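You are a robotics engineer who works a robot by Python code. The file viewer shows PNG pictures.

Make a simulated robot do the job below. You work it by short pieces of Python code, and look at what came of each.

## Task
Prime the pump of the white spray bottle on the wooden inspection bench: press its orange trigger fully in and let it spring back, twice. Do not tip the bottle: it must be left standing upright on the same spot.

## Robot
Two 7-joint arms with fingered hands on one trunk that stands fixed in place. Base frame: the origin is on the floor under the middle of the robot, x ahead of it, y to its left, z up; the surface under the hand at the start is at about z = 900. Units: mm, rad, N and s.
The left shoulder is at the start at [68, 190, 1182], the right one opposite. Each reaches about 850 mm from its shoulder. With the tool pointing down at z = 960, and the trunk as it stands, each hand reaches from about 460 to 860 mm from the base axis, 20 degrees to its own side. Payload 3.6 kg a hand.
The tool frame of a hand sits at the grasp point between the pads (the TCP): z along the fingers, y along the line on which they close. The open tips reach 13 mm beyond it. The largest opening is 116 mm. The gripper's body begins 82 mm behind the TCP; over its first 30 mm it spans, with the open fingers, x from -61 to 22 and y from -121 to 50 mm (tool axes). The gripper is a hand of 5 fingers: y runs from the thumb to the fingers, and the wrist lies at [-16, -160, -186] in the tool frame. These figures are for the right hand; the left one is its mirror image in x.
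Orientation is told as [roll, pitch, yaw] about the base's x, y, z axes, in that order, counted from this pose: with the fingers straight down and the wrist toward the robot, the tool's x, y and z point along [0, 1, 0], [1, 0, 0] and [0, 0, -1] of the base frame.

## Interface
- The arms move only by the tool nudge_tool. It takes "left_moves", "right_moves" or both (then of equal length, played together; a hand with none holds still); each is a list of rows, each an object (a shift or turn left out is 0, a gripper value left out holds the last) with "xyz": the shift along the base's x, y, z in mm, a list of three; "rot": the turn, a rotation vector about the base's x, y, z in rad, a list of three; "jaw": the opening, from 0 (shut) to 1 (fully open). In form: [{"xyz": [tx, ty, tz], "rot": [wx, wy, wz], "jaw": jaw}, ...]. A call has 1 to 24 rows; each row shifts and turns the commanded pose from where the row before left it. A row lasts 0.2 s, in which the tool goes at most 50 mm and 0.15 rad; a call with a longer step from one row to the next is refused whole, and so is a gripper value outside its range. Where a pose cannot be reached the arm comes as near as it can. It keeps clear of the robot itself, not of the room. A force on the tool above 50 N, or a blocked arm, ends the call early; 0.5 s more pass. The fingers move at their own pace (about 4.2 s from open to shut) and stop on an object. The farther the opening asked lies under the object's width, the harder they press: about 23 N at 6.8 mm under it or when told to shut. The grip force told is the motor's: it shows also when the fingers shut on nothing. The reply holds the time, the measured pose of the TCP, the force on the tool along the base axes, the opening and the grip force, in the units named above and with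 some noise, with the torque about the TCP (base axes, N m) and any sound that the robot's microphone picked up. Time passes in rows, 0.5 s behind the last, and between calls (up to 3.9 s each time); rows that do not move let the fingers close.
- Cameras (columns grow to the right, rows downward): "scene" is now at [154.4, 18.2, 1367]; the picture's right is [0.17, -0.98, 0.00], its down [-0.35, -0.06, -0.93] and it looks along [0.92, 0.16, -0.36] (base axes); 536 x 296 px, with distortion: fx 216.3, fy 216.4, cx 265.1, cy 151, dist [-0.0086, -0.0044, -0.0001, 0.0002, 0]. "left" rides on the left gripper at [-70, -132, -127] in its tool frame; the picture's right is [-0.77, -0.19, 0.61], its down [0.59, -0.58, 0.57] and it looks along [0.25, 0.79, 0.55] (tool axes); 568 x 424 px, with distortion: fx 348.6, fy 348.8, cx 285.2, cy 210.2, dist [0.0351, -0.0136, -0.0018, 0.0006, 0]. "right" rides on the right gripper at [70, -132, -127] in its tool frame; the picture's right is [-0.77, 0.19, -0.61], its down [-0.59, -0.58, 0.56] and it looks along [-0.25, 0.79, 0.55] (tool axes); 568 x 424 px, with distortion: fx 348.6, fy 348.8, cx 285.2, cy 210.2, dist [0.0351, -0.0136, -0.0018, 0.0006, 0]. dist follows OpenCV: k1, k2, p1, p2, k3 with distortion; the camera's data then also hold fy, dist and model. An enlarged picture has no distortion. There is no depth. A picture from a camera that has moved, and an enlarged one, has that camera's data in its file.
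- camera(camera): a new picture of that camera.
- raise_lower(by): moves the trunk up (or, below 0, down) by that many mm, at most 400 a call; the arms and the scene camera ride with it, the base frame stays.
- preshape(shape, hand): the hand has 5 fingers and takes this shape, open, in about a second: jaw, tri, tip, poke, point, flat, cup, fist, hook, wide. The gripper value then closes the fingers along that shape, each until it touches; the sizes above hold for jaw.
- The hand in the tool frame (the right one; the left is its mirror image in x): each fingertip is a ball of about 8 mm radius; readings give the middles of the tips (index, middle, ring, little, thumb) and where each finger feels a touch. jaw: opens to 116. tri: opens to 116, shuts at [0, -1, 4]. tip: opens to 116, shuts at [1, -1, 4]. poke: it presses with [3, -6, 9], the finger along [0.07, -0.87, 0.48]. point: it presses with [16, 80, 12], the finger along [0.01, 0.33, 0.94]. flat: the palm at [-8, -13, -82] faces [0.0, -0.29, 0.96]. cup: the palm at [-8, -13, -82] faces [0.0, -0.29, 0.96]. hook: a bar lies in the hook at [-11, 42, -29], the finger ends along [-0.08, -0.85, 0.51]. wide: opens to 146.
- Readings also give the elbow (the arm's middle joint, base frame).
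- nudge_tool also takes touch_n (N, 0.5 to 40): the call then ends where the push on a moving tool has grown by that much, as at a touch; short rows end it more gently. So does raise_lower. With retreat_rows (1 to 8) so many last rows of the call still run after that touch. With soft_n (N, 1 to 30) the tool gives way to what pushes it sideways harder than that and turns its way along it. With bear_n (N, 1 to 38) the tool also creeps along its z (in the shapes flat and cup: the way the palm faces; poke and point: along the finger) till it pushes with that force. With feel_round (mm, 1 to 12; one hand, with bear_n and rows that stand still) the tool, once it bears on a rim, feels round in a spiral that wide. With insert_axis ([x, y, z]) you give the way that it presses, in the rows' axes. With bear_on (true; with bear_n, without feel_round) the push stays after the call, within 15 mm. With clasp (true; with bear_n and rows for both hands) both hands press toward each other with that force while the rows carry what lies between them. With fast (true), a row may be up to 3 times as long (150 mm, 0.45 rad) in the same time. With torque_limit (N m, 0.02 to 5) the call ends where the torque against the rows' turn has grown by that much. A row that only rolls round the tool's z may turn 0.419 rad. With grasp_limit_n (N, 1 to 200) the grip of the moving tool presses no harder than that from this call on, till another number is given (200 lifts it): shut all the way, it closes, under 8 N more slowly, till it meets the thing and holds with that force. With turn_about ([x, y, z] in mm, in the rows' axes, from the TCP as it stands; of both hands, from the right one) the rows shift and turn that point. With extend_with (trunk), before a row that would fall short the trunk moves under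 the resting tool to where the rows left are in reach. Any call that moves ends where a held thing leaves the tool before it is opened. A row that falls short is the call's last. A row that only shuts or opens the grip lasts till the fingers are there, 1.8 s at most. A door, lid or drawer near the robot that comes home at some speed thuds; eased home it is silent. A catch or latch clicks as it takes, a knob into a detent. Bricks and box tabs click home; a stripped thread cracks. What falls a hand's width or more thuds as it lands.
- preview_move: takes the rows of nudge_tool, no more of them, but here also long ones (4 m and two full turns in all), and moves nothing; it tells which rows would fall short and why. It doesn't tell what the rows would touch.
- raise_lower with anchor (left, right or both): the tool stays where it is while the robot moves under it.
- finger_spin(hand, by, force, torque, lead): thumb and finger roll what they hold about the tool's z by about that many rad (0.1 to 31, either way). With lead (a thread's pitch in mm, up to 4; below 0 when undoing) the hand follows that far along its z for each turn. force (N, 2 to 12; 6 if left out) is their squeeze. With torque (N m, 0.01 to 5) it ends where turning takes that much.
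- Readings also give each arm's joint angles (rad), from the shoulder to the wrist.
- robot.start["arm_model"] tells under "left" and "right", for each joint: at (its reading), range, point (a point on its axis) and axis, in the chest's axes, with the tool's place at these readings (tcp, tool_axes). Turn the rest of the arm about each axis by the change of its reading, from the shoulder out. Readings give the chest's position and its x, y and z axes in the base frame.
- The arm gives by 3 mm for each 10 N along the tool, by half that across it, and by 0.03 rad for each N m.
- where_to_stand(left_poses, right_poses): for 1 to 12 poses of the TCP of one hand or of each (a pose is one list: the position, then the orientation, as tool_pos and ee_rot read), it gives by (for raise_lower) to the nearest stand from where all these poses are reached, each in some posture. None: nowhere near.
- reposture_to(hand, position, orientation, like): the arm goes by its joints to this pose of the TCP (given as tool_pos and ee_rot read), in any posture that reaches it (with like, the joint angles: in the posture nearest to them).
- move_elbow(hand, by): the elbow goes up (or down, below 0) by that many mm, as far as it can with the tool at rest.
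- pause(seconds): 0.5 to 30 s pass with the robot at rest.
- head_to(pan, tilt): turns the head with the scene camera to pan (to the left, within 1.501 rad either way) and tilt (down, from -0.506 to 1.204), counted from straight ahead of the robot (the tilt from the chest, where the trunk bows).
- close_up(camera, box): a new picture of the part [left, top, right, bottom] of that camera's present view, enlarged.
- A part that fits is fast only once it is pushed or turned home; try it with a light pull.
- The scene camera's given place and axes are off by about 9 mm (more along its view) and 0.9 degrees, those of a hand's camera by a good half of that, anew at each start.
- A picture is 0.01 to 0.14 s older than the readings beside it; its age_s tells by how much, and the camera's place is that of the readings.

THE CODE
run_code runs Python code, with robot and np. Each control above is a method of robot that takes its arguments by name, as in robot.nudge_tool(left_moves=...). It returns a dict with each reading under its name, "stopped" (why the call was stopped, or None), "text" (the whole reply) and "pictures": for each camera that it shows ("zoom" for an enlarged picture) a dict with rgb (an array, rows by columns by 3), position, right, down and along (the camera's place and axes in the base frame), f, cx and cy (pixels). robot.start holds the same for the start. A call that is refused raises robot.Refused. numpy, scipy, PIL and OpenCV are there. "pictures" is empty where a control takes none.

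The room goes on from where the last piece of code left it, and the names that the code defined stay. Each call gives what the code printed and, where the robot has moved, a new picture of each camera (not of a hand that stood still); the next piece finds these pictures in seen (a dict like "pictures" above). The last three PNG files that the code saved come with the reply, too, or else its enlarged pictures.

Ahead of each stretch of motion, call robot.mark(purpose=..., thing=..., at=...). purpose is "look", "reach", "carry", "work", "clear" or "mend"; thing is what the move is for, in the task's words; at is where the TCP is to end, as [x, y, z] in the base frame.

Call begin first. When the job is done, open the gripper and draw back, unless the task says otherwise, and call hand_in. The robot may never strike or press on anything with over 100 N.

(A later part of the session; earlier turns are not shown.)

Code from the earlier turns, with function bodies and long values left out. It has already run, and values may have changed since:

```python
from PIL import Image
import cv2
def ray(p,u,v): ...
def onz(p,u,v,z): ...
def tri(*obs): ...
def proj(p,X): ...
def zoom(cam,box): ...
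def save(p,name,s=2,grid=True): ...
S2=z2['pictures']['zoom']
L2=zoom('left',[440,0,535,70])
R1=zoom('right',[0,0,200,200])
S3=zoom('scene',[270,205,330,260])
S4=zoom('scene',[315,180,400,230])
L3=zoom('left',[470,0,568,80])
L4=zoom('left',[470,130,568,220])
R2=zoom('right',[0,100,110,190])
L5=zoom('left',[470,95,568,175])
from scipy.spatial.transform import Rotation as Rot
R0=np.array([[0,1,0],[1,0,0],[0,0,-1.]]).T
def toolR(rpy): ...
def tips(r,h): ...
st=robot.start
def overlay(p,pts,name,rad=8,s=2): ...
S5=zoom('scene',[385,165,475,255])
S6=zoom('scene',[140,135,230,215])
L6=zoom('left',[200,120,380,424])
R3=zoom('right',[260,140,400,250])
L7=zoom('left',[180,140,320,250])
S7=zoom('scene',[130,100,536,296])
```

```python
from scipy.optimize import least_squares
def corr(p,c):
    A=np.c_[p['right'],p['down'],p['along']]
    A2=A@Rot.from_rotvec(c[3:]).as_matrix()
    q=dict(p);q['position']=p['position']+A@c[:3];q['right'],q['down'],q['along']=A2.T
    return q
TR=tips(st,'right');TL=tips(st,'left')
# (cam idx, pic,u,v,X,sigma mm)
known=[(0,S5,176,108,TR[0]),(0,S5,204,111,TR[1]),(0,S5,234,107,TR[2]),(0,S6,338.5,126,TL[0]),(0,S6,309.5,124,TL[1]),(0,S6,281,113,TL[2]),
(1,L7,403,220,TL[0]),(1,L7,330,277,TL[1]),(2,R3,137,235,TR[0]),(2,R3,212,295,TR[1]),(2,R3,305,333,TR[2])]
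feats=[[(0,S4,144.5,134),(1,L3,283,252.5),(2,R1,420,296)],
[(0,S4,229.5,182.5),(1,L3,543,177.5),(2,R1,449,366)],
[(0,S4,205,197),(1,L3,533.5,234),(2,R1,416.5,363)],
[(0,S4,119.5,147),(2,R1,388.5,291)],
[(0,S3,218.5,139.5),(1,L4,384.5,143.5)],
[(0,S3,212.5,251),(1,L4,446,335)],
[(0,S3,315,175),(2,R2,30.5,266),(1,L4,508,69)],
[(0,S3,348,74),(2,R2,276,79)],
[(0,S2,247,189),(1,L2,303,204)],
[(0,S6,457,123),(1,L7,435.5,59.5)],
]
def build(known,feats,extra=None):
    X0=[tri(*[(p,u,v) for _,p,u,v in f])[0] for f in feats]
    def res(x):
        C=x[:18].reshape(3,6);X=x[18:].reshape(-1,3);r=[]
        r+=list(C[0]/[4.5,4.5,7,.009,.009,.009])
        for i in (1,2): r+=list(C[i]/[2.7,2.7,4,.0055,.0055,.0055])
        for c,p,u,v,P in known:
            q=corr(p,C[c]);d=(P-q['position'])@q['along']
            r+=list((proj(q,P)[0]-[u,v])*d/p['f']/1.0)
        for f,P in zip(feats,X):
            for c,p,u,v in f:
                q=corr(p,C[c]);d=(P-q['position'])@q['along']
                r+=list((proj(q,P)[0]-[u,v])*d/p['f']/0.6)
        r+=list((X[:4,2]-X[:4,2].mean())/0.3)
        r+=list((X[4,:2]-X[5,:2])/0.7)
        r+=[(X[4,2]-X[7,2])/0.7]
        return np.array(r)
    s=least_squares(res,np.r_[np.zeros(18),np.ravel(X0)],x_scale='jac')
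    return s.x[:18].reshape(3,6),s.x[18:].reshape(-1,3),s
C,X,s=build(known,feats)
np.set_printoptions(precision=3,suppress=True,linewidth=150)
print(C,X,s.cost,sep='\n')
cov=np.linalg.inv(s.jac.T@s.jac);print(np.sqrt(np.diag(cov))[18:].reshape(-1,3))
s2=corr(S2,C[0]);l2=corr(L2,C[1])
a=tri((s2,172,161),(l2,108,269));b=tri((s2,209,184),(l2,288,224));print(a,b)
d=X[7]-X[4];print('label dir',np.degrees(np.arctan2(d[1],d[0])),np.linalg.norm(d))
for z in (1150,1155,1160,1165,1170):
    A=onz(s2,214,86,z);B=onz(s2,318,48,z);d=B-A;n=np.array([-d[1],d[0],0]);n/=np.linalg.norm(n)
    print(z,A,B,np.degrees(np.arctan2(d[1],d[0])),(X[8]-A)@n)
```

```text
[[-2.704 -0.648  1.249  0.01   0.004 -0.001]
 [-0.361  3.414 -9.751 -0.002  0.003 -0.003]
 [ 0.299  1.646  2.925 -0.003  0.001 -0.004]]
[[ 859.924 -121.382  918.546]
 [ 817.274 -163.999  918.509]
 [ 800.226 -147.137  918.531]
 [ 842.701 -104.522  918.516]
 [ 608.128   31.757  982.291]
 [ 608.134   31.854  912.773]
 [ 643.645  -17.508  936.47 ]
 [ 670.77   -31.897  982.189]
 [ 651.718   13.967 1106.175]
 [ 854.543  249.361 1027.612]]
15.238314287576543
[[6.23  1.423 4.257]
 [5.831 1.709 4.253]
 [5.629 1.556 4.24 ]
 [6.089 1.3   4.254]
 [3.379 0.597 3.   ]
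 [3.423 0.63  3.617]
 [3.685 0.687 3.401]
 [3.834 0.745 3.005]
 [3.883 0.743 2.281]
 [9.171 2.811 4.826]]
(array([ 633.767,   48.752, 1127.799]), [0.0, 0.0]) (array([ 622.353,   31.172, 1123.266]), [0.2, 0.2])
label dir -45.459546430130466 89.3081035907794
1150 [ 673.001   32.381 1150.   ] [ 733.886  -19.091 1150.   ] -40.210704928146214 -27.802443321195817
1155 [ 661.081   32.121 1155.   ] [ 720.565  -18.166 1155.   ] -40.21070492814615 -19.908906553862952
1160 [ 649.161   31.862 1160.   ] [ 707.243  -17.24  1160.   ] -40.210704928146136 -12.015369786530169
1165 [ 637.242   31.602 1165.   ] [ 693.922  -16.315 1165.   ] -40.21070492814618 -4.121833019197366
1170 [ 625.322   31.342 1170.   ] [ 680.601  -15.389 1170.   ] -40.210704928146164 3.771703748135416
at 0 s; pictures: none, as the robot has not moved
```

```python
def onplane(p,u,v,P,n):
    o,d=ray(p,u,v);return o+d*((P-o)@n)/(d@n)
c0=X[8].copy()
for yaw in (-41,-45):
    ax=np.array([np.cos(np.radians(yaw)),np.sin(np.radians(yaw)),0]);nn=np.array([-ax[1],ax[0],0])
    print(yaw)
    for name,u,v,off in [('line rear',214,86,0),('line front',318,48,0),('rear bot near',209,184,-11),('rear bot far',172,161,11),('rear top near',229,102,-11),('front top near',337,61,-11),('front bot near',335,98,-11),('under kink',243,152,-13),('nozzle top',351,55,-8),('nozzle bot',349,83,-8),('trig top front',322,109,-7),('trig knee',326,146,-7),('trig bot front',319,184,-7),('trig bot rear',311,186,-7),('trig bot rear far',294,176,7),('collar top',247,155,0)]:
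        P=onplane(s2,u,v,c0+off*nn,nn);print('  ',name,round((P-c0)@ax,1),round(P[2],1))
S8=zoom('scene',[297,152,325,188]);
q=dict(S8);q['rgb']=np.clip(255*(S8['rgb']/255.)**0.6,0,255).astype(np.uint8);save(q,'a.png',3)
```

```text
-41
   line rear -26.7 1167.4
   line front 45.3 1168.0
   rear bot near -38.6 1127.1
   rear bot far -39.9 1130.3
   rear top near -28.6 1163.9
   front top near 46.1 1164.5
   front bot near 47.3 1145.0
   under kink -19.5 1137.7
   nozzle top 61.0 1163.0
   nozzle bot 61.6 1148.1
   trig top front 43.3 1139.0
   trig knee 49.2 1117.4
   trig bot front 46.4 1097.3
   trig bot rear 40.1 1098.3
   trig bot rear far 44.1 1096.8
   collar top -1.3 1125.5
-45
   line rear -24.8 1166.3
   line front 41.6 1169.8
   rear bot near -35.2 1125.2
   rear bot far -38.1 1128.4
   rear top near -25.8 1162.7
   front top near 42.9 1166.4
   front bot near 44.0 1147.2
   under kink -17.2 1136.8
   nozzle top 56.2 1165.5
   nozzle bot 56.7 1150.9
   trig top front 40.1 1141.0
   trig knee 45.5 1119.9
   trig bot front 42.9 1099.9
   trig bot rear 37.2 1100.5
   trig bot rear far 40.1 1099.1
   collar top -1.2 1125.4
at 0 s; pictures: a.png
```

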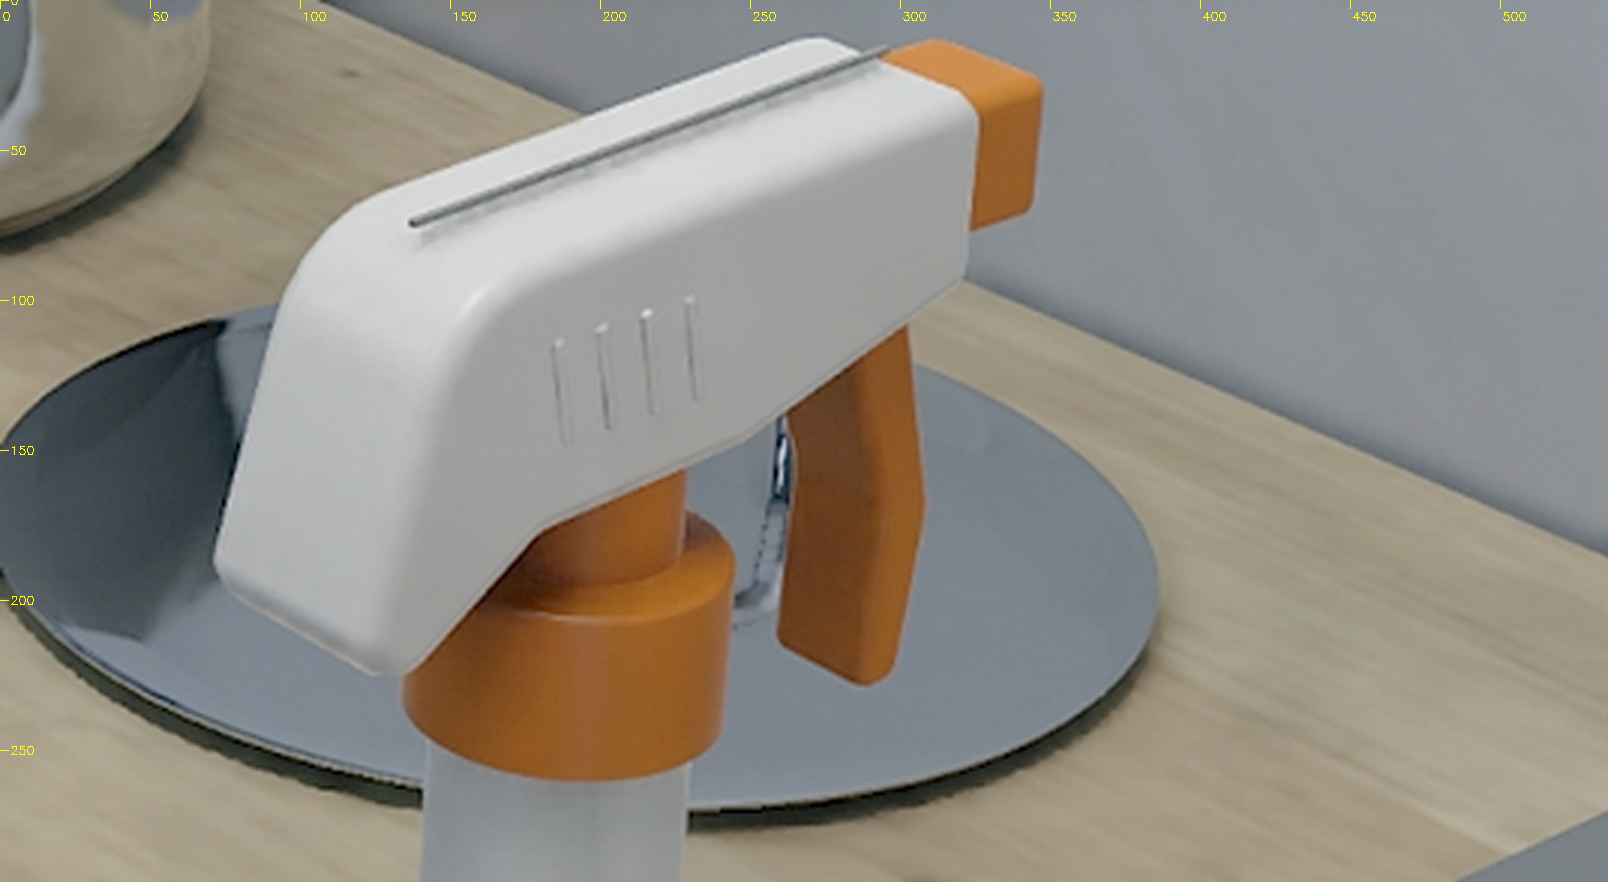

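```python
Z=np.array([0,0,1.])
def frame(yaw):
    ax=np.array([np.cos(np.radians(yaw)),np.sin(np.radians(yaw)),0]);return ax,np.array([-ax[1],ax[0],0])
ax,nn=frame(-41.5)
def graspR(t,ax,nn):
    y=np.cos(t)*ax-np.sin(t)*Z;return np.c_[np.cross(y,nn),y,nn]
Rg=graspR(np.radians(17),ax,nn)
base=np.array([c0[0],c0[1],0])
Pg=base+4*ax+1122*Z-4.5*nn
Ppre=Pg-85*nn
def rows_to(P0,Ra,P1,Rb,n,jaw=None,via=None):
    rv=Rot.from_matrix(Rb@Ra.T).as_rotvec()
    t=np.linspace(0,1,n+1);s=0.5*t+0.5*(3*t*t-2*t**3)
    if via is None: via=(P0+P1)/2
    P=[(1-k)**2*P0+2*k*(1-k)*via+k*k*P1 for k in s]
    out=[]
    for i in range(n):
        r={'xyz':(P[i+1]-P[i]).tolist(),'rot':(rv*(s[i+1]-s[i])).tolist()}
        if jaw is not None:r['jaw']=jaw
        out.append(r)
    return out
P0=np.array(st['right_tool_pos']);Ra=toolR(st['right_ee_rot'])
print(Pg,Ppre,np.degrees(Rot.from_matrix(Rg@Ra.T).magnitude()))
rows=rows_to(P0,Ra,Ppre,Rg,17)
pv=robot.preview_move(right_moves=rows+[{'xyz':(85*nn/3).tolist()}]*3)
print(pv['text']);print(pv.keys())
rpy=Rot.from_matrix(Rg@R0.T).as_euler('xyz');print(rpy)
print(robot.where_to_stand(right_poses=[list(Ppre)+list(rpy),list(Pg)+list(rpy)])['text'])
print('wrist',Pg+Rg@[-16,-160,-186],Ppre+Rg@[-16,-160,-186])
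```

```text
[ 651.732    7.946 1122.   ] [ 595.409  -55.715 1122.   ] 103.74825670089164
right hand would fall short: row 14, 15, 16, 17 (row 14: joint 5 at its end (1 is at the shoulder); short by 8.0 mm and 0.087 rad; another posture of the arm reaches the last pose; with extend_with the robot looks for a place from which the rows are in reach)
right fingertips at the last pose, as now bent (base frame): [[704.0, -31.0, 1111.0], [699.0, -28.0, 1093.0], [692.0, -28.0, 1076.0], [675.0, -40.0, 1061.0], [606.0, 54.0, 1142.0]]
dict_keys(['stopped', 'text', 'right hand would fall short', 'right fingertips at the last pose, as now bent (base frame)', 'pictures'])
[ 1.571  0.297 -0.724]
by: 0.0
wrist [ 410.384  -26.873 1153.479] [ 354.061  -90.535 1153.479]
at 0 s; pictures: scene
```

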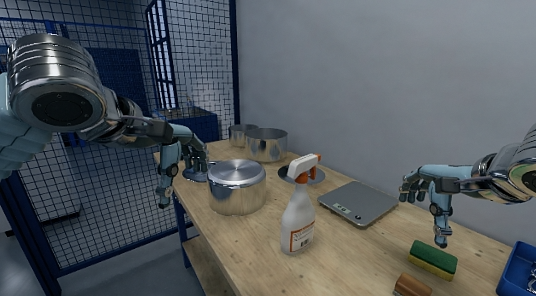

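```python
AM=st['arm_model']
def fk(h,q,r=st):
    m=AM[h];R=np.eye(3);t=np.zeros(3);pts=[]
    for i in range(7):
        p=np.array(m['point'][i]);a=np.array(m['axis'][i]);a=a/np.linalg.norm(a)
        pts.append(R@p+t)
        Ri=Rot.from_rotvec(a*(q[i]-m['at'][i])).as_matrix()
        t=t+R@(p-Ri@p);R=R@Ri
    Cx=np.array(r['chest axes']).T;cp=np.array(r['chest position'])
    return Cx@(R@m['tcp']+t)+cp,Cx@R@np.array(m['tool_axes']).T,np.array(pts)@Cx.T+cp
q0=np.array(st['right_joint angles'])
print(fk('right',q0))
rng=np.array(AM['right']['range'])
def ik(P,R,qs,w=1.0,h='right',ez=None):
    def res(q):
        p,r,pts=fk(h,q)
        e=[] if ez is None else [(pts[3,2]-ez)*0.1]
        return np.r_[p-P,300*Rot.from_matrix(r@R.T).as_rotvec(),w*(q-qs),e]
    s=least_squares(res,np.clip(qs,rng[:,0]+.03,rng[:,1]-.03),bounds=(rng[:,0]+.02,rng[:,1]-.02))
    return s.x,np.linalg.norm(s.fun[:6]),fk(h,s.x)[2][3]
for P in (Ppre,Pg):
  for ez in (1250,1200,1150,1100,1050,1000):
    print(ez,*ik(P,Rg,q0,0.3,ez=ez))
    qf=q0+[0,0,0,0,np.pi,-2*q0[5],np.pi]
    print('   flip',*ik(P,Rg,qf,0.3,ez=ez))
```

```text
(array([ 554.025, -222.636, 1102.307]), array([[-0.001,  1.   , -0.001],
       [ 1.   ,  0.001,  0.   ],
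       [ 0.   , -0.001, -1.   ]]), array([[  49.41 , -124.7  , 1174.826],
       [  67.785, -189.705, 1182.698],
       [ 110.732, -272.826, 1178.419],
       [ 234.934, -454.787, 1179.93 ],
       [ 302.103, -396.645, 1218.014],
       [ 394.264, -238.982, 1288.802],
       [ 435.032, -238.946, 1251.969]]))
1250 [ 2.131  0.923 -2.113  2.279 -2.842  1.39   0.908] 9.119349248771366 [ 320.421 -299.797 1349.568]
   flip [ 0.989  0.821 -0.803  2.277  0.019 -1.536  2.982] 2.6534272851017295 [ 302.614 -361.697 1066.685]
1200 [ 2.029  0.973 -1.981  2.282 -2.842  1.416  0.793] 11.56621247314177 [ 323.061 -319.005 1327.3  ]
   flip [ 0.986  0.819 -0.803  2.277  0.015 -1.536  2.982] 1.9426642357406059 [ 302.31  -361.415 1065.657]
1150 [ 1.929  1.009 -1.853  2.284 -2.842  1.438  0.689] 13.966827896120392 [ 324.538 -334.294 1305.648]
   flip [ 0.983  0.817 -0.802  2.277  0.011 -1.535  2.982] 1.2333981149858033 [ 302.002 -361.134 1064.632]
1100 [ 1.833  1.033 -1.731  2.286 -2.842  1.456  0.596] 16.276671213512742 [ 325.123 -346.295 1285.142]
   flip [ 0.98   0.815 -0.801  2.277  0.007 -1.535  2.982] 0.5255936958475023 [ 301.689 -360.854 1063.611]
1050 [ 1.744  1.047 -1.619  2.287 -2.842  1.47   0.513] 18.461812629268902 [ 325.042 -355.556 1266.216]
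   flip [ 0.942  0.779 -0.756  2.275 -0.012 -1.534  2.93 ] 0.0015564958572598674 [ 298.304 -355.329 1049.947]
1000 [ 1.664  1.054 -1.517  2.287 -2.842  1.481  0.439] 20.522991203841606 [ 324.499 -362.65  1248.928]
   flip [ 0.813  0.62  -0.589  2.269 -0.08  -1.523  2.714] 0.001404742350898416 [ 283.244 -325.853  999.965]
1250 [ 1.887  0.797 -1.802  1.986 -2.842  1.358  0.66 ] 1.4399221562231372 [ 356.868 -278.656 1285.636]
   flip [ 1.135  0.621 -0.883  1.975 -0.019 -1.472  2.982] 2.6042244338751495 [ 341.559 -295.876 1072.732]
1200 [ 1.859  0.802 -1.763  1.985 -2.842  1.368  0.625] 3.1205724881938215 [ 357.748 -281.982 1278.952]
   flip [ 1.132  0.62  -0.882  1.976 -0.023 -1.472  2.982] 1.8834359022842306 [ 341.217 -295.631 1071.674]
1150 [ 1.833  0.806 -1.725  1.984 -2.842  1.376  0.593] 4.756357595388336 [ 358.481 -284.976 1272.561]
   flip [ 1.129  0.618 -0.881  1.976 -0.027 -1.471  2.982] 1.1641157704447083 [ 340.871 -295.385 1070.619]
1100 [ 1.808  0.809 -1.689  1.983 -2.842  1.384  0.562] 6.351903910089057 [ 359.087 -287.689 1266.43 ]
   flip [ 1.126  0.616 -0.88   1.976 -0.032 -1.47   2.982] 0.446235269210419 [ 340.523 -295.139 1069.567]
1050 [ 1.783  0.812 -1.655  1.983 -2.842  1.391  0.532] 7.911177469834105 [ 359.581 -290.162 1260.532]
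   flip [ 1.07   0.565 -0.808  1.973 -0.07  -1.466  2.903] 0.001526417371932159 [ 334.624 -286.671 1049.951]
1000 [ 1.76   0.814 -1.622  1.982 -2.842  1.398  0.503] 9.437618028055812 [ 359.975 -292.427 1254.844]
   flip [ 0.933  0.399 -0.618  1.966 -0.175 -1.436  2.668] 0.0013892120355550447 [ 314.335 -253.098  999.976]
at 0 s; pictures: none, as the robot has not moved
```

```python
def graspR2(t,phi,side,ax,nn):
    y=np.cos(t)*ax-np.sin(t)*Z;dn=-(np.sin(t)*ax+np.cos(t)*Z)
    z=side*nn*np.cos(phi)+dn*np.sin(phi)
    return np.c_[np.cross(y,z),y,z]
ql=np.array(st['left_joint angles'])
for h,side,qq in (('left',-1,ql),('right',1,q0)):
  for phi in (0,15,30):
    R=graspR2(np.radians(17),np.radians(phi),side,ax,nn)
    P=base+4*ax+1122*Z-4.5*R[:,2];Pp=P-80*R[:,2]
    print(h,phi,Pp,'wrist',P+R@[16*-side,-160,-186])
    print('  ',*ik(Pp,R,qq,0.3,h=h));print('  ',*ik(P,R,qq,0.3,h=h))
    rows=rows_to(np.array(st[h+'_tool_pos']),toolR(st[h+'_ee_rot']),Pp,R,17)
    pv=robot.preview_move(**{h+'_moves':rows+[{'xyz':(80*R[:,2]/3).tolist()}]*3})
    print('  ',pv['text'])
```

```text
left 0 [ 710.705   74.603 1122.   ] wrist [ 662.842  258.479 1153.479]
   [ 1.504  0.592 -1.057  0.193  2.73  -1.488  0.17 ] 43.860645706196124 [ 377.354  251.266 1173.3  ]
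   [ 1.356  0.417  0.056  0.454  1.632 -1.571  0.375] 0.0061365565038616855 [ 375.223  235.234 1132.529]
   left hand would fall short: row 14, 15, 16, 17 (row 14: the arm is stretched; short by 12.0 mm and 0.07 rad; another posture of the arm reaches the last pose; with extend_with the robot looks for a place from which the rows are in reach)
left fingertips at the last pose, as now bent (base frame): [[704.0, -33.0, 1111.0], [699.0, -29.0, 1093.0], [699.0, -22.0, 1076.0], [709.0, -4.0, 1061.0], [607.0, 54.0, 1142.0]]
left 15 [ 713.586   68.21  1142.915] wrist [ 672.201  247.061 1201.151]
   [ 1.626  0.604 -1.252  0.194  2.735 -1.49   0.059] 50.21199947476604 [ 379.379  242.369 1206.91 ]
   [ 1.562  0.451 -0.221  0.191  1.713 -1.588  0.114] 1.08832281644049 [ 383.05   217.966 1197.063]
   left hand would fall short: row 14, 15, 16, 17 (row 14: the arm is stretched; short by 16.0 mm and 0.07 rad; another posture of the arm reaches the last pose; with extend_with the robot looks for a place from which the rows are in reach)
left fingertips at the last pose, as now bent (base frame): [[702.0, -34.0, 1111.0], [701.0, -27.0, 1094.0], [704.0, -17.0, 1078.0], [717.0, 3.0, 1069.0], [607.0, 54.0, 1142.0]]
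left 30 [ 712.455   57.939 1162.404] wrist [ 672.558  226.487 1246.617]
   [ 1.743  0.591 -1.375  0.194  2.669 -1.489 -0.047] 50.50732639371439 [ 378.844  227.659 1238.517]
   [ 1.66   0.48  -0.694  0.192  2.    -1.555 -0.014] 1.7490717819859172 [ 382.847  206.999 1221.321]
   left hand would fall short: row 14, 15, 16, 17 (row 14: the arm is stretched; short by 14.0 mm and 0.052 rad; another posture of the arm reaches the last pose; with extend_with the robot looks for a place from which the rows are in reach)
left fingertips at the last pose, as now bent (base frame): [[701.0, -36.0, 1110.0], [703.0, -25.0, 1094.0], [709.0, -13.0, 1082.0], [725.0, 7.0, 1078.0], [607.0, 54.0, 1142.0]]
right 0 [ 598.722  -51.97  1122.   ] wrist [ 410.384  -26.873 1153.479]
   [ 2.451  0.607 -2.546  2.252 -2.842  1.251  1.397] 0.5554692401838298 [ 298.907 -192.982 1416.328]
   [ 1.911  0.792 -1.836  1.987 -2.842  1.35   0.69 ] 0.010165925446476291 [ 356.011 -275.605 1291.421]
   right hand would fall short: row 14, 15, 16, 17 (row 14: joint 5 at its end (1 is at the shoulder); short by 8.0 mm and 0.087 rad; another posture of the arm reaches the last pose; with extend_with the robot looks for a place from which the rows are in reach)
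right fingertips at the last pose, as now bent (base frame): [[703.0, -32.0, 1111.0], [699.0, -28.0, 1093.0], [692.0, -28.0, 1076.0], [675.0, -40.0, 1061.0], [606.0, 54.0, 1142.0]]
right 15 [ 605.419  -54.051 1142.915] wrist [ 422.857  -34.771 1201.151]
   [ 1.039  0.731 -0.574  2.202 -2.842  1.649 -0.564] 0.001720625274329155 [ 320.139 -337.814 1070.532]
   [ 1.28   0.703 -0.907  1.953 -2.842  1.507 -0.329] 0.002536733635509284 [ 353.842 -305.064 1122.984]
   every row is in reach
right fingertips at the last pose, as now bent (base frame): [[705.0, -30.0, 1112.0], [697.0, -30.0, 1094.0], [688.0, -34.0, 1079.0], [670.0, -50.0, 1069.0], [605.0, 54.0, 1142.0]]
right 30 [ 615.475  -51.677 1162.404] wrist [ 443.321  -32.618 1246.617]
   [ 1.165  0.623 -0.432  2.039 -2.673  1.828 -0.91 ] 0.0007723288009170209 [ 347.048 -300.451 1092.362]
   [ 1.183  0.458 -0.546  1.842 -2.84   1.712 -0.9  ] 0.000832922677265995 [ 356.503 -249.558 1075.396]
   every row is in reach
right fingertips at the last pose, as now bent (base frame): [[706.0, -28.0, 1110.0], [696.0, -32.0, 1095.0], [684.0, -39.0, 1082.0], [667.0, -57.0, 1078.0], [605.0, 54.0, 1142.0]]
at 0 s; pictures: scene
```

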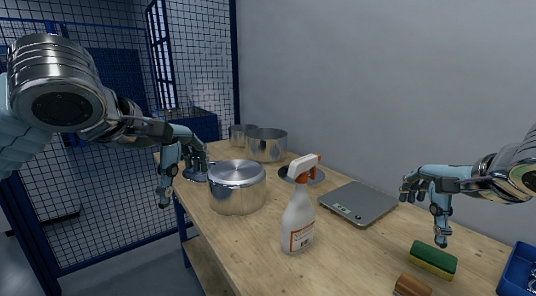

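```python
PHI=np.radians(28)
Rg=graspR2(np.radians(17),PHI,1,ax,nn)
Pg=base+4*ax+1122*Z-4.5*Rg[:,2];Ppre=Pg-65*Rg[:,2]
robot.mark(purpose='reach',thing='orange trigger of the white spray bottle',at=Pg.tolist())
r=robot.preshape(shape='tip',hand='right');print(r['text'])
P0=np.array(r['right_tool_pos']);Ra=toolR(r['right_ee_rot'])
rows=rows_to(P0,Ra,Ppre,Rg,14,via=Ppre-55*Rg[:,2]-15*Z)
pv=robot.preview_move(right_moves=rows+[{'xyz':(65*Rg[:,2]/3).tolist()}]*3);print(pv['text'])
if 'every row is in reach' in pv['text']:
    r=robot.nudge_tool(right_moves=rows);print(r['text'])
print(Ppre)
```

```text
t: 0.9
left_tool_pos: [490.8, 234.6, 1170.0]
left_ee_rot: [0.0, 0.0, 0.001]
left_wrist_force: [-0.1, -0.2, -0.6]
left_ft_torque: [0.01, 0.01, 0.05]
left_grip_width: 115.8
left_grip_force: 0.0
left_shape: jaw
left_fingertips: [[-8.9, 65.6, 5.4], [10.1, 66.0, 4.7], [27.7, 66.1, 0.4], [43.6, 66.0, -20.2], [-0.7, -67.5, 3.9]]
left_joint angles: [1.035, 1.347, -0.169, 2.215, 1.239, -1.707, 0.922]
left_elbow: [221.1, 462.6, 1193.0]
right_tool_pos: [556.0, -222.9, 1102.5]
right_ee_rot: [0.001, 0.001, -0.001]
right_wrist_force: [-0.7, -0.4, -0.6]
right_ft_torque: [0.01, -0.01, 0.0]
right_grip_width: 106.6
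right_grip_force: 0.1
right_shape: tip
right_fingertips: [[-0.4, 66.5, 3.9], [-10.1, -20.6, -38.8], [-26.7, -24.8, -47.4], [-37.9, -28.4, -50.9], [0.2, -67.8, 4.7]]
right_joint angles: [1.056, 1.312, -0.485, 2.112, -2.094, 1.464, -2.199]
right_elbow: [236.8, -454.2, 1181.2]
trunk travel left (down, up): [-369.0, 393.0]
chest position: [29.9, -0.1, 1176.7]
chest axes: [[0.9949, 0.0, -0.1007], [0.0, 1.0, 0.0], [0.1007, 0.0, 0.9949]]
head pan, tilt: [0.175, 0.363]
every row is in reach
right fingertips at the last pose, as now bent (base frame): [[701.0, -31.0, 1103.0], [614.0, -10.0, 1140.0], [597.0, -16.0, 1130.0], [587.0, -20.0, 1124.0], [605.0, 53.0, 1142.0]]
t: 4.3
left_tool_pos: [490.7, 234.7, 1170.1]
left_ee_rot: [0.0, 0.0, 0.001]
left_wrist_force: [-0.3, 0.2, 0.2]
left_ft_torque: [0.02, 0.0, -0.01]
left_grip_width: 115.8
left_grip_force: 0.0
left_shape: jaw
left_fingertips: [[-8.9, 65.6, 5.4], [10.1, 66.0, 4.7], [27.7, 66.1, 0.4], [43.6, 66.0, -20.2], [-0.7, -67.5, 3.9]]
left_joint angles: [1.037, 1.347, -0.169, 2.215, 1.241, -1.707, 0.922]
left_elbow: [221.1, 462.6, 1193.0]
right_tool_pos: [620.0, -40.2, 1152.6]
right_ee_rot: [1.078, 0.297, -0.724]
right_wrist_force: [0.2, 0.0, -0.5]
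right_ft_torque: [-0.01, 0.02, 0.02]
right_grip_width: 116.1
right_grip_force: 0.1
right_shape: tip
right_fingertips: [[-0.4, 66.5, 3.9], [-9.0, -20.0, -40.6], [-25.6, -27.0, -50.9], [-36.6, -28.9, -60.2], [0.2, -67.8, 4.7]]
right_joint angles: [1.278, 0.798, -0.681, 2.044, -2.555, 1.676, -0.649]
right_elbow: [345.9, -334.0, 1140.0]
right joints allow a turn about the tool's z of: [2.094, -0.349]
trunk travel left (down, up): [-369.0, 393.0]
chest position: [29.9, 0.1, 1176.6]
chest axes: [[0.9949, 0.0, -0.1008], [0.0, 1.0, -0.0002], [0.1008, 0.0002, 0.9949]]
head pan, tilt: [0.175, 0.363]
[ 621.197  -40.964 1153.203]
at 4 s; pictures: scene, right
```

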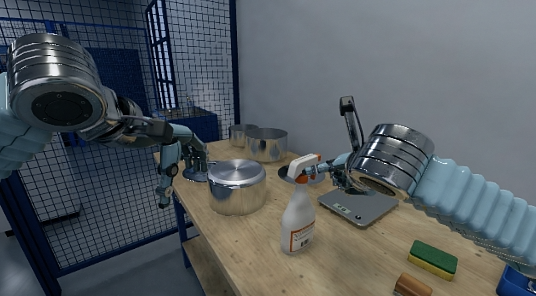

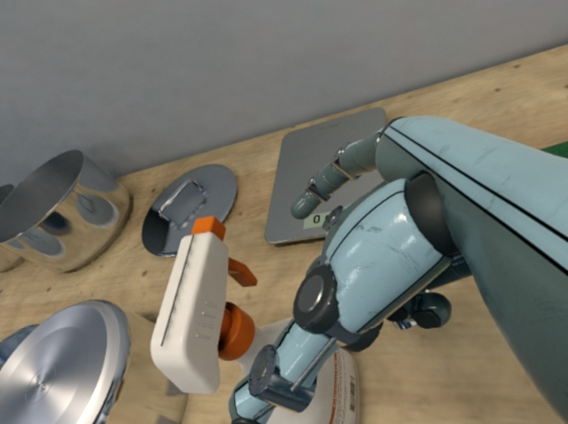

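```python
r1=r
R4=zoom('right',[130,205,290,400]);
def bright(p,g=0.7):
    q=dict(p);q['rgb']=np.clip(255*(p['rgb']/255.)**g,0,255).astype(np.uint8);return q
save(bright(R4),'a.png',3)
R5=zoom('right',[255,130,385,250]);overlay(corr(R5,C[2]),tips(r,'right'),'b.png')
S9=zoom('scene',[280,140,370,200]);overlay(corr(S9,C[0]),tips(r,'right'),'c.png')
```

```text
at 4 s; pictures: a.png, b.png, c.png
```

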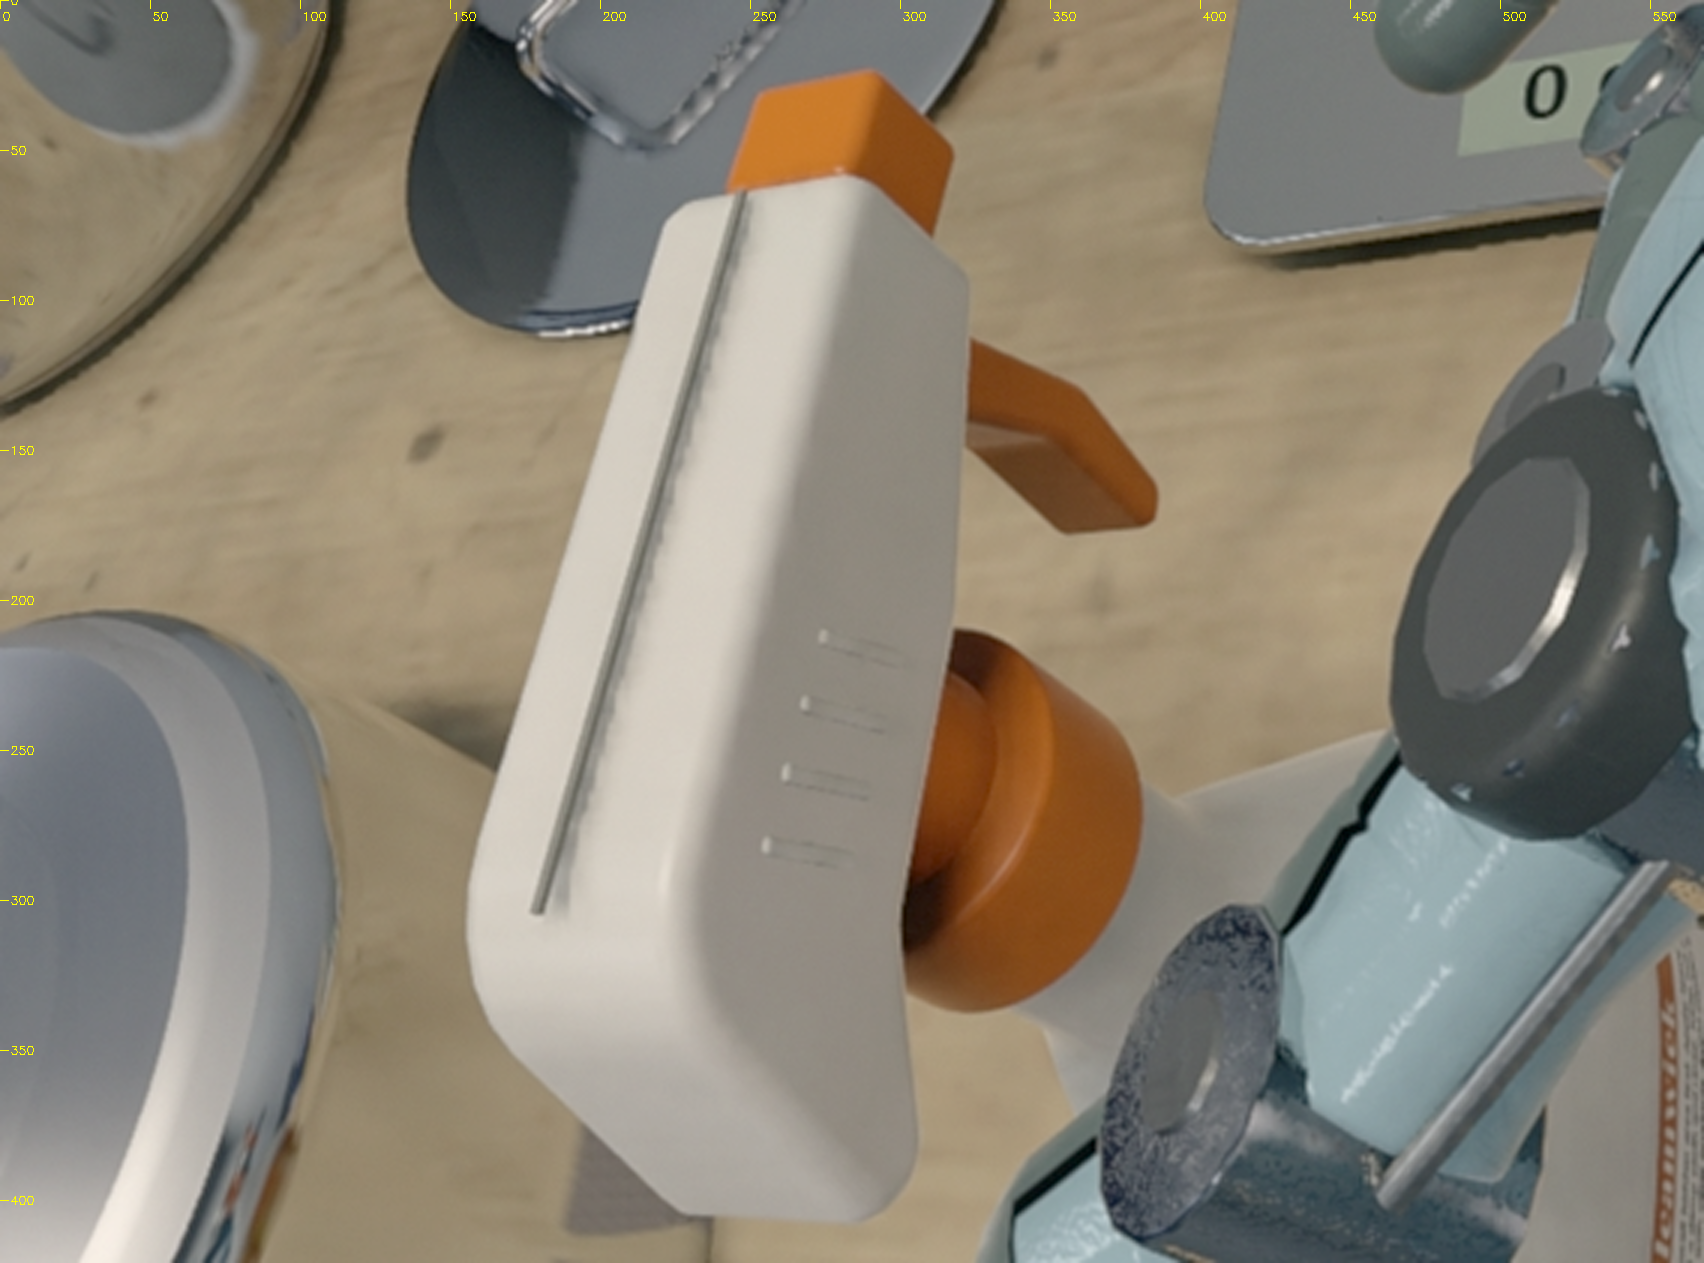

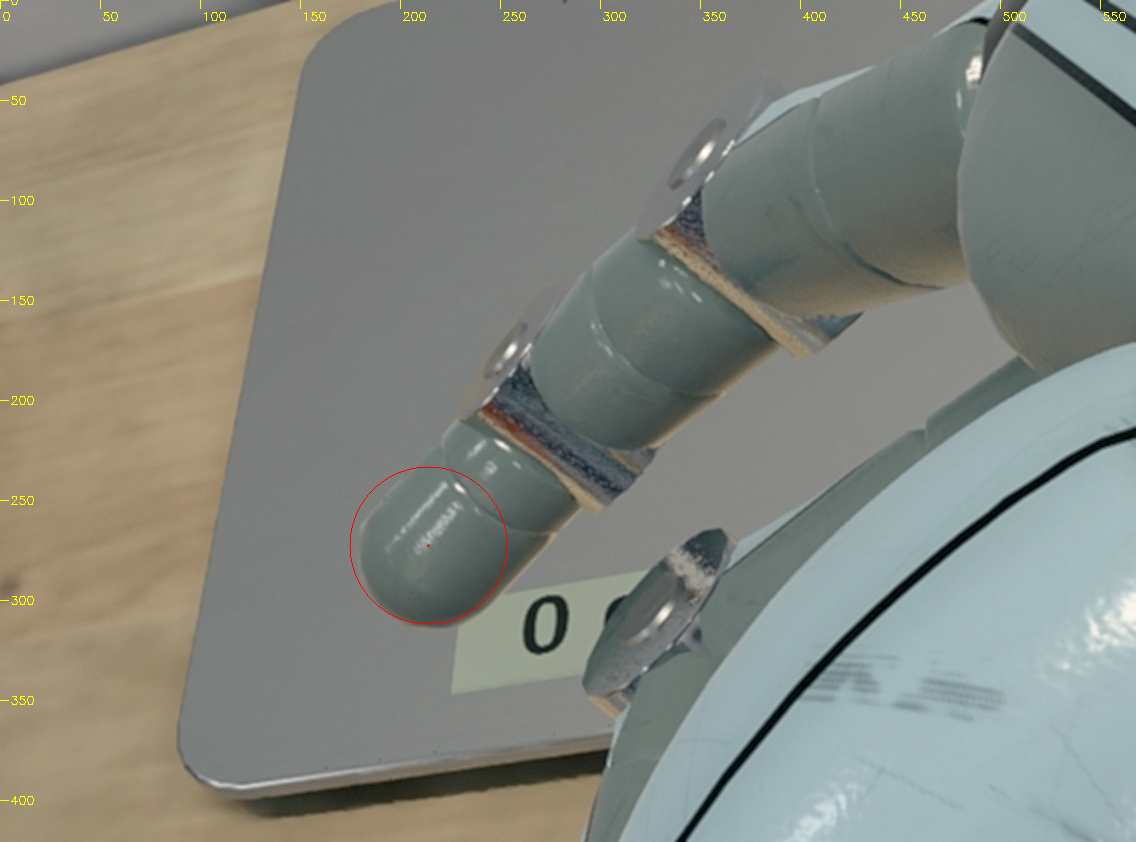

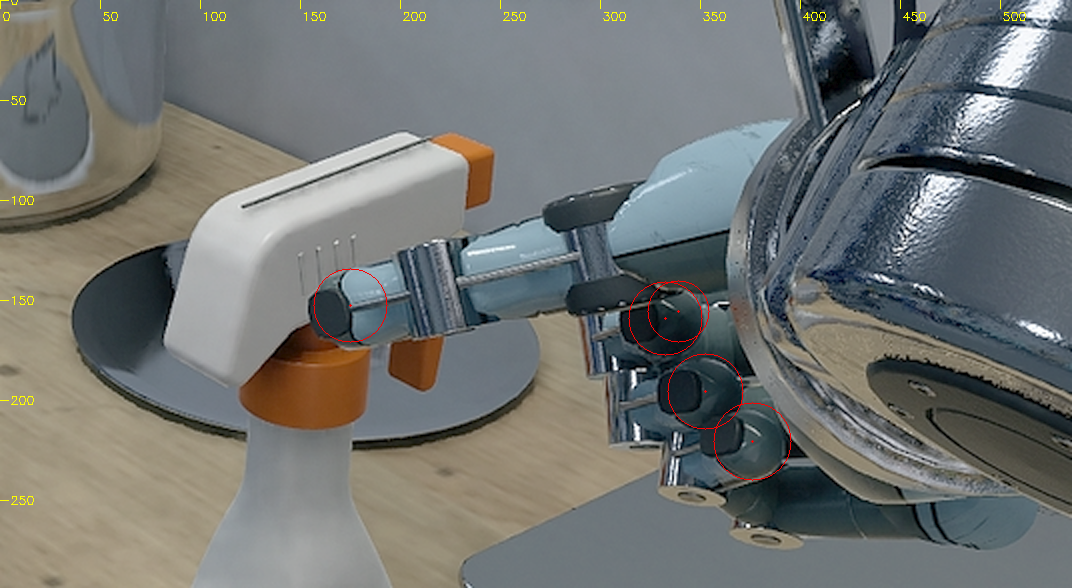

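```python
T1=tips(r1,'right')
known2=known+[(2,R5,218,275,T1[0])]
feats2=[list(f) for f in feats]
feats2[3].append((2,R5,226,346.5))
k=1/3
feats2+=[[(0,S8,411*k,222*k),(2,R4,538*k,912*k),(0,S9,121,103.5)],   #10 line rear
[(0,S8,886*k,50*k),(2,R4,743*k,192*k),(0,S9,215.5,69)],  #11 line front
[(0,S8,558*k,343*k),(2,R4,766*k,845*k)],[(0,S8,602*k,328*k),(2,R4,785*k,772*k)],[(0,S8,646*k,313*k),(2,R4,805*k,703*k)],[(0,S8,690*k,299*k),(2,R4,823*k,636*k)], #12-15
[(0,S8,778*k,641*k),(2,R4,1066*k,533*k)], #16 trig bottom rear far
[(0,S8,866*k,686*k),(2,R4,1146*k,526*k)], #17 bottom rear near
[(0,S8,925*k,500*k),(2,R4,1082*k,388*k)], #18 knee front near
[(0,S8,874*k,497*k),(2,R4,1050*k,436*k)], #19 knee rear near
[(0,S8,1040*k,80*k),(2,R4,873*k,71*k)], #20 nozzle top near
[(0,S8,1032*k,208*k),(2,R4,953*k,152*k)], #21 nozzle bottom near
]
C,X,s=build(known2,feats2)
print(C,s.cost)
d=X[11]-X[10];yaw=np.degrees(np.arctan2(d[1],d[0]));print('yaw',yaw,d)
d=X[15]-X[12];print('yaw ribs',np.degrees(np.arctan2(d[1],d[0])),d)
d=X[7]-X[4];print('yaw label',np.degrees(np.arctan2(d[1],d[0])),d)
ax,nn=frame(yaw);base=np.array([X[8,0],X[8,1],0]);print(base)
loc=lambda P:(np.array(P)-base)@np.c_[ax,nn,Z]
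for i in range(4,len(X)):print(i,X[i],loc(X[i]))
s2=corr(S2,C[0]);l2=corr(L2,C[1])
print(loc(tri((s2,172,161),(l2,108,269))[0]),loc(tri((s2,209,184),(l2,288,224))[0]))
print(loc(T1))
```

```text
[[ -3.854  -1.833   1.81    0.007   0.006  -0.001]
 [ -1.086   3.413 -10.651  -0.002   0.007  -0.002]
 [  0.246   0.956   0.999  -0.006  -0.001  -0.003]] 18.653375649944326
yaw -44.30538928211318 [ 47.595 -46.455   2.766]
yaw ribs -44.39866046826566 [ 12.939 -12.67   -0.125]
yaw label -45.52731420289073 [ 62.253 -63.41   -0.126]
[648.706  14.002   0.   ]
4 [605.085  31.635 984.468] [-43.532 -17.85  984.468]
5 [605.04   31.663 915.254] [-43.585 -17.861 915.254]
6 [640.166 -17.449 939.002] [ 15.857 -28.473 939.002]
7 [667.339 -31.775 984.342] [ 45.309 -19.745 984.342]
8 [ 648.706   14.002 1107.556] [   0.       0.    1107.556]
9 [ 851.103  247.585 1028.487] [ -18.313  308.529 1028.487]
10 [ 630.611   31.574 1167.579] [ -25.223   -0.064 1167.579]
11 [ 678.206  -14.881 1170.344] [  41.285   -0.064 1170.344]
12 [ 627.885   16.925 1157.398] [ -16.942  -12.452 1157.398]
13 [ 632.376   12.752 1157.286] [ -10.813  -12.301 1157.286]
14 [ 636.52     8.494 1157.326] [  -4.873  -12.453 1157.326]
15 [ 640.824    4.254 1157.273] [   1.168  -12.481 1157.273]
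16 [ 679.251   -9.459 1101.078] [  38.246    4.546 1101.078]
17 [ 671.339  -17.835 1100.91 ] [  38.435   -6.974 1100.91 ]
18 [ 675.703  -23.209 1120.835] [  45.311   -7.772 1120.835]
19 [ 672.19   -17.54  1122.453] [  38.838   -6.169 1122.453]
20 [ 684.608  -31.375 1165.741] [  57.388   -7.396 1165.741]
21 [ 683.165  -31.544 1152.003] [  56.473   -8.525 1152.003]
[ -36.78    12.501 1128.988] [ -32.78    -7.989 1124.553]
[[  80.026  -52.496 1131.037]
 [   3.483  -99.597 1169.238]
 [  -5.219 -116.974 1161.961]
 [  -7.92  -130.521 1157.458]
 [ -48.244  -57.832 1170.484]]
at 4 s; pictures: none, as the robot has not moved
```

```python
ax,nn=frame(-44.6);B=np.c_[ax,nn,Z]
loc=lambda P:(np.array(P)-base)@B
glob=lambda p:base+B@np.array(p,float)
TH=np.array([-44.0,0,1138.]);IX=np.array([53.0,-0.3,1109.5])
def pose_for(TH,IX,zt=4.3):
    d=IX-TH;t=np.arctan2(-d[2],d[0])
    R=graspR2(t,PHI,1,ax,nn)
    return glob((TH+IX)/2)-R@np.array([0,-0.6,zt]),R,np.linalg.norm(d)
Pg,Rg,D=pose_for(TH,IX);print(Pg,D)
def brief(r):
    print('t',r['t'],'stopped',r['stopped'])
    for k in r:
        if k not in('pictures','text','t','stopped') and not k.startswith(('left','chest','trunk','head')):print('  ',k,r[k])
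    print('   tips loc',loc(tips(r,'right'))[[0,4,1]].round(1).tolist())
robot.mark(purpose='reach',thing='orange trigger of the white spray bottle',at=Pg.tolist())
rows=rows_to(np.array(r['right_tool_pos']),toolR(r['right_ee_rot']),Pg,Rg,7,jaw=0.85)
r=robot.nudge_tool(right_moves=rows);brief(r)
R6=zoom('right',[170,150,400,424]);save(bright(R6),'a.png')
S10=zoom('scene',[270,140,350,200]);save(bright(S10),'b.png')
L8=zoom('left',[420,0,568,100]);overlay(corr(L8,C[1]),tips(r,'right'),'c.png')
```

```text
[ 649.954    7.228 1125.518] 101.10064292574998
t 6.1 stopped None
   right_tool_pos [650.9, 6.0, 1124.6]
   right_ee_rot [1.087, 0.285, -0.775]
   right_wrist_force [-0.4, 0.0, -0.7]
   right_ft_torque [-0.03, -0.01, 0.03]
   right_grip_width 98.8
   right_grip_force 0.1
   right_shape tip
   right_fingertips [[0.1, 56.9, 5.0], [-9.0, -20.0, -40.6], [-26.5, -26.4, -50.9], [-36.6, -28.9, -60.2], [-0.3, -59.4, 5.1]]
   right_joint angles [1.398, 0.698, -0.909, 1.881, -2.637, 1.613, -0.492]
   right_elbow [365.9, -294.5, 1157.3]
   right joints allow a turn about the tool's z of [1.92, -0.349]
   tips loc [[61.1, 0.5, 1106.5], [-50.6, 0.0, 1138.8], [-8.8, -44.3, 1140.7]]
at 6 s; pictures: scene, right, a.png, b.png, c.png
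```

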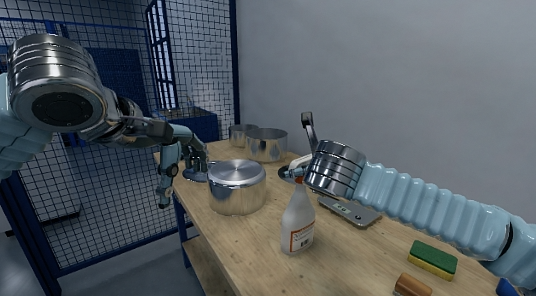

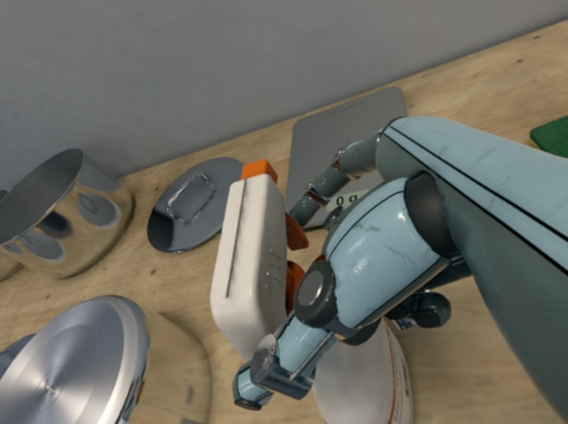

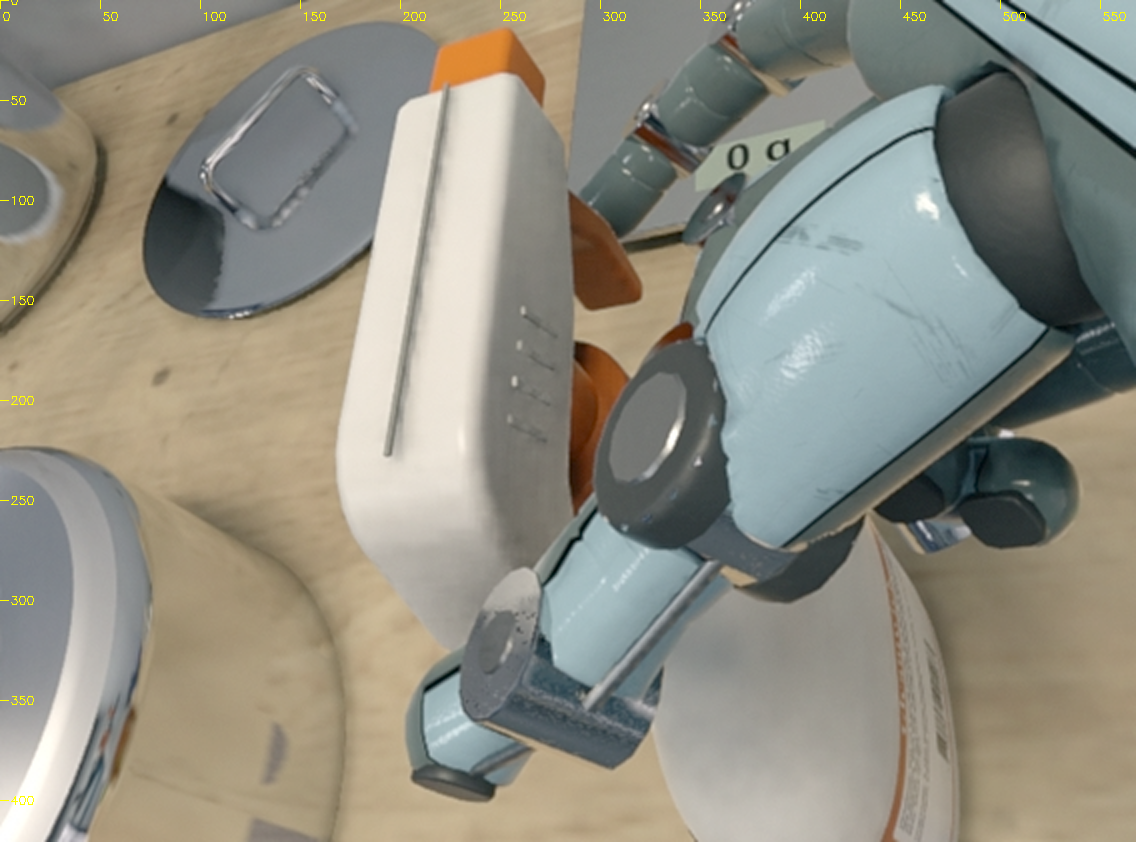

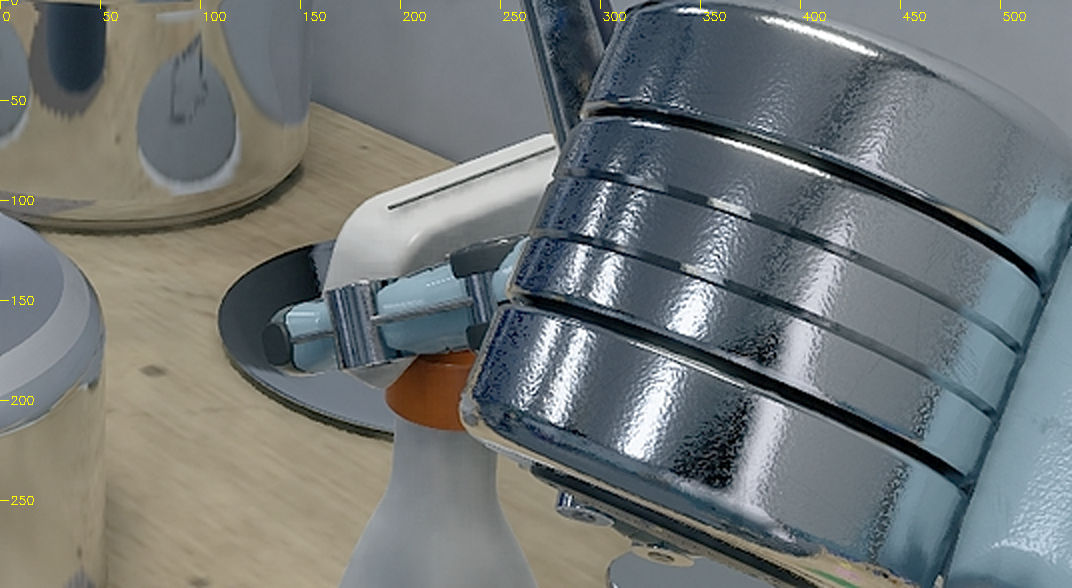

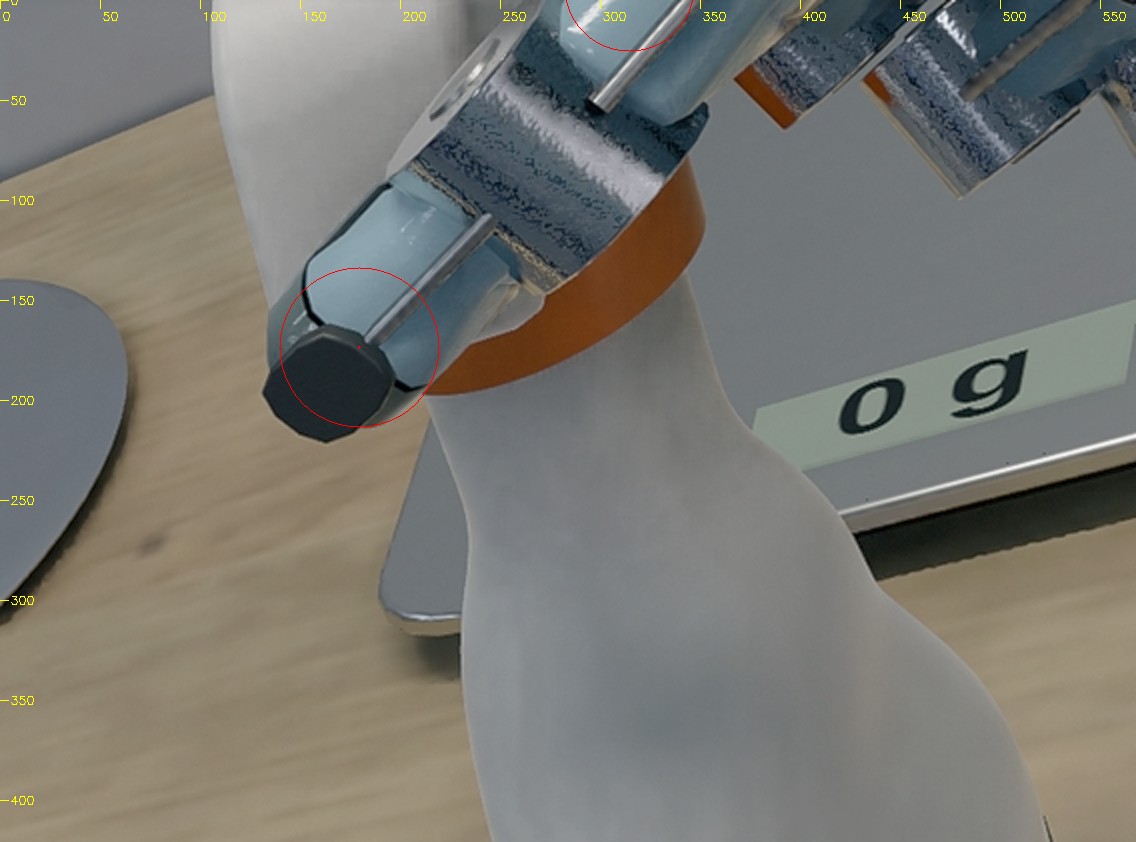

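```python
r2=r
R7=zoom('right',[205,150,345,310]);r7=corr(R7,C[2])
overlay(r7,list(X[10:22]),'a.png',rad=0.6,s=3)
overlay(r7,tips(r,'right')[:1],'b.png')
print(proj(corr(R6,C[2]),X[[10,11]]))
```

```text
[[195.752 231.617]
 [224.639  46.248]]
at 6 s; pictures: a.png, b.png
```

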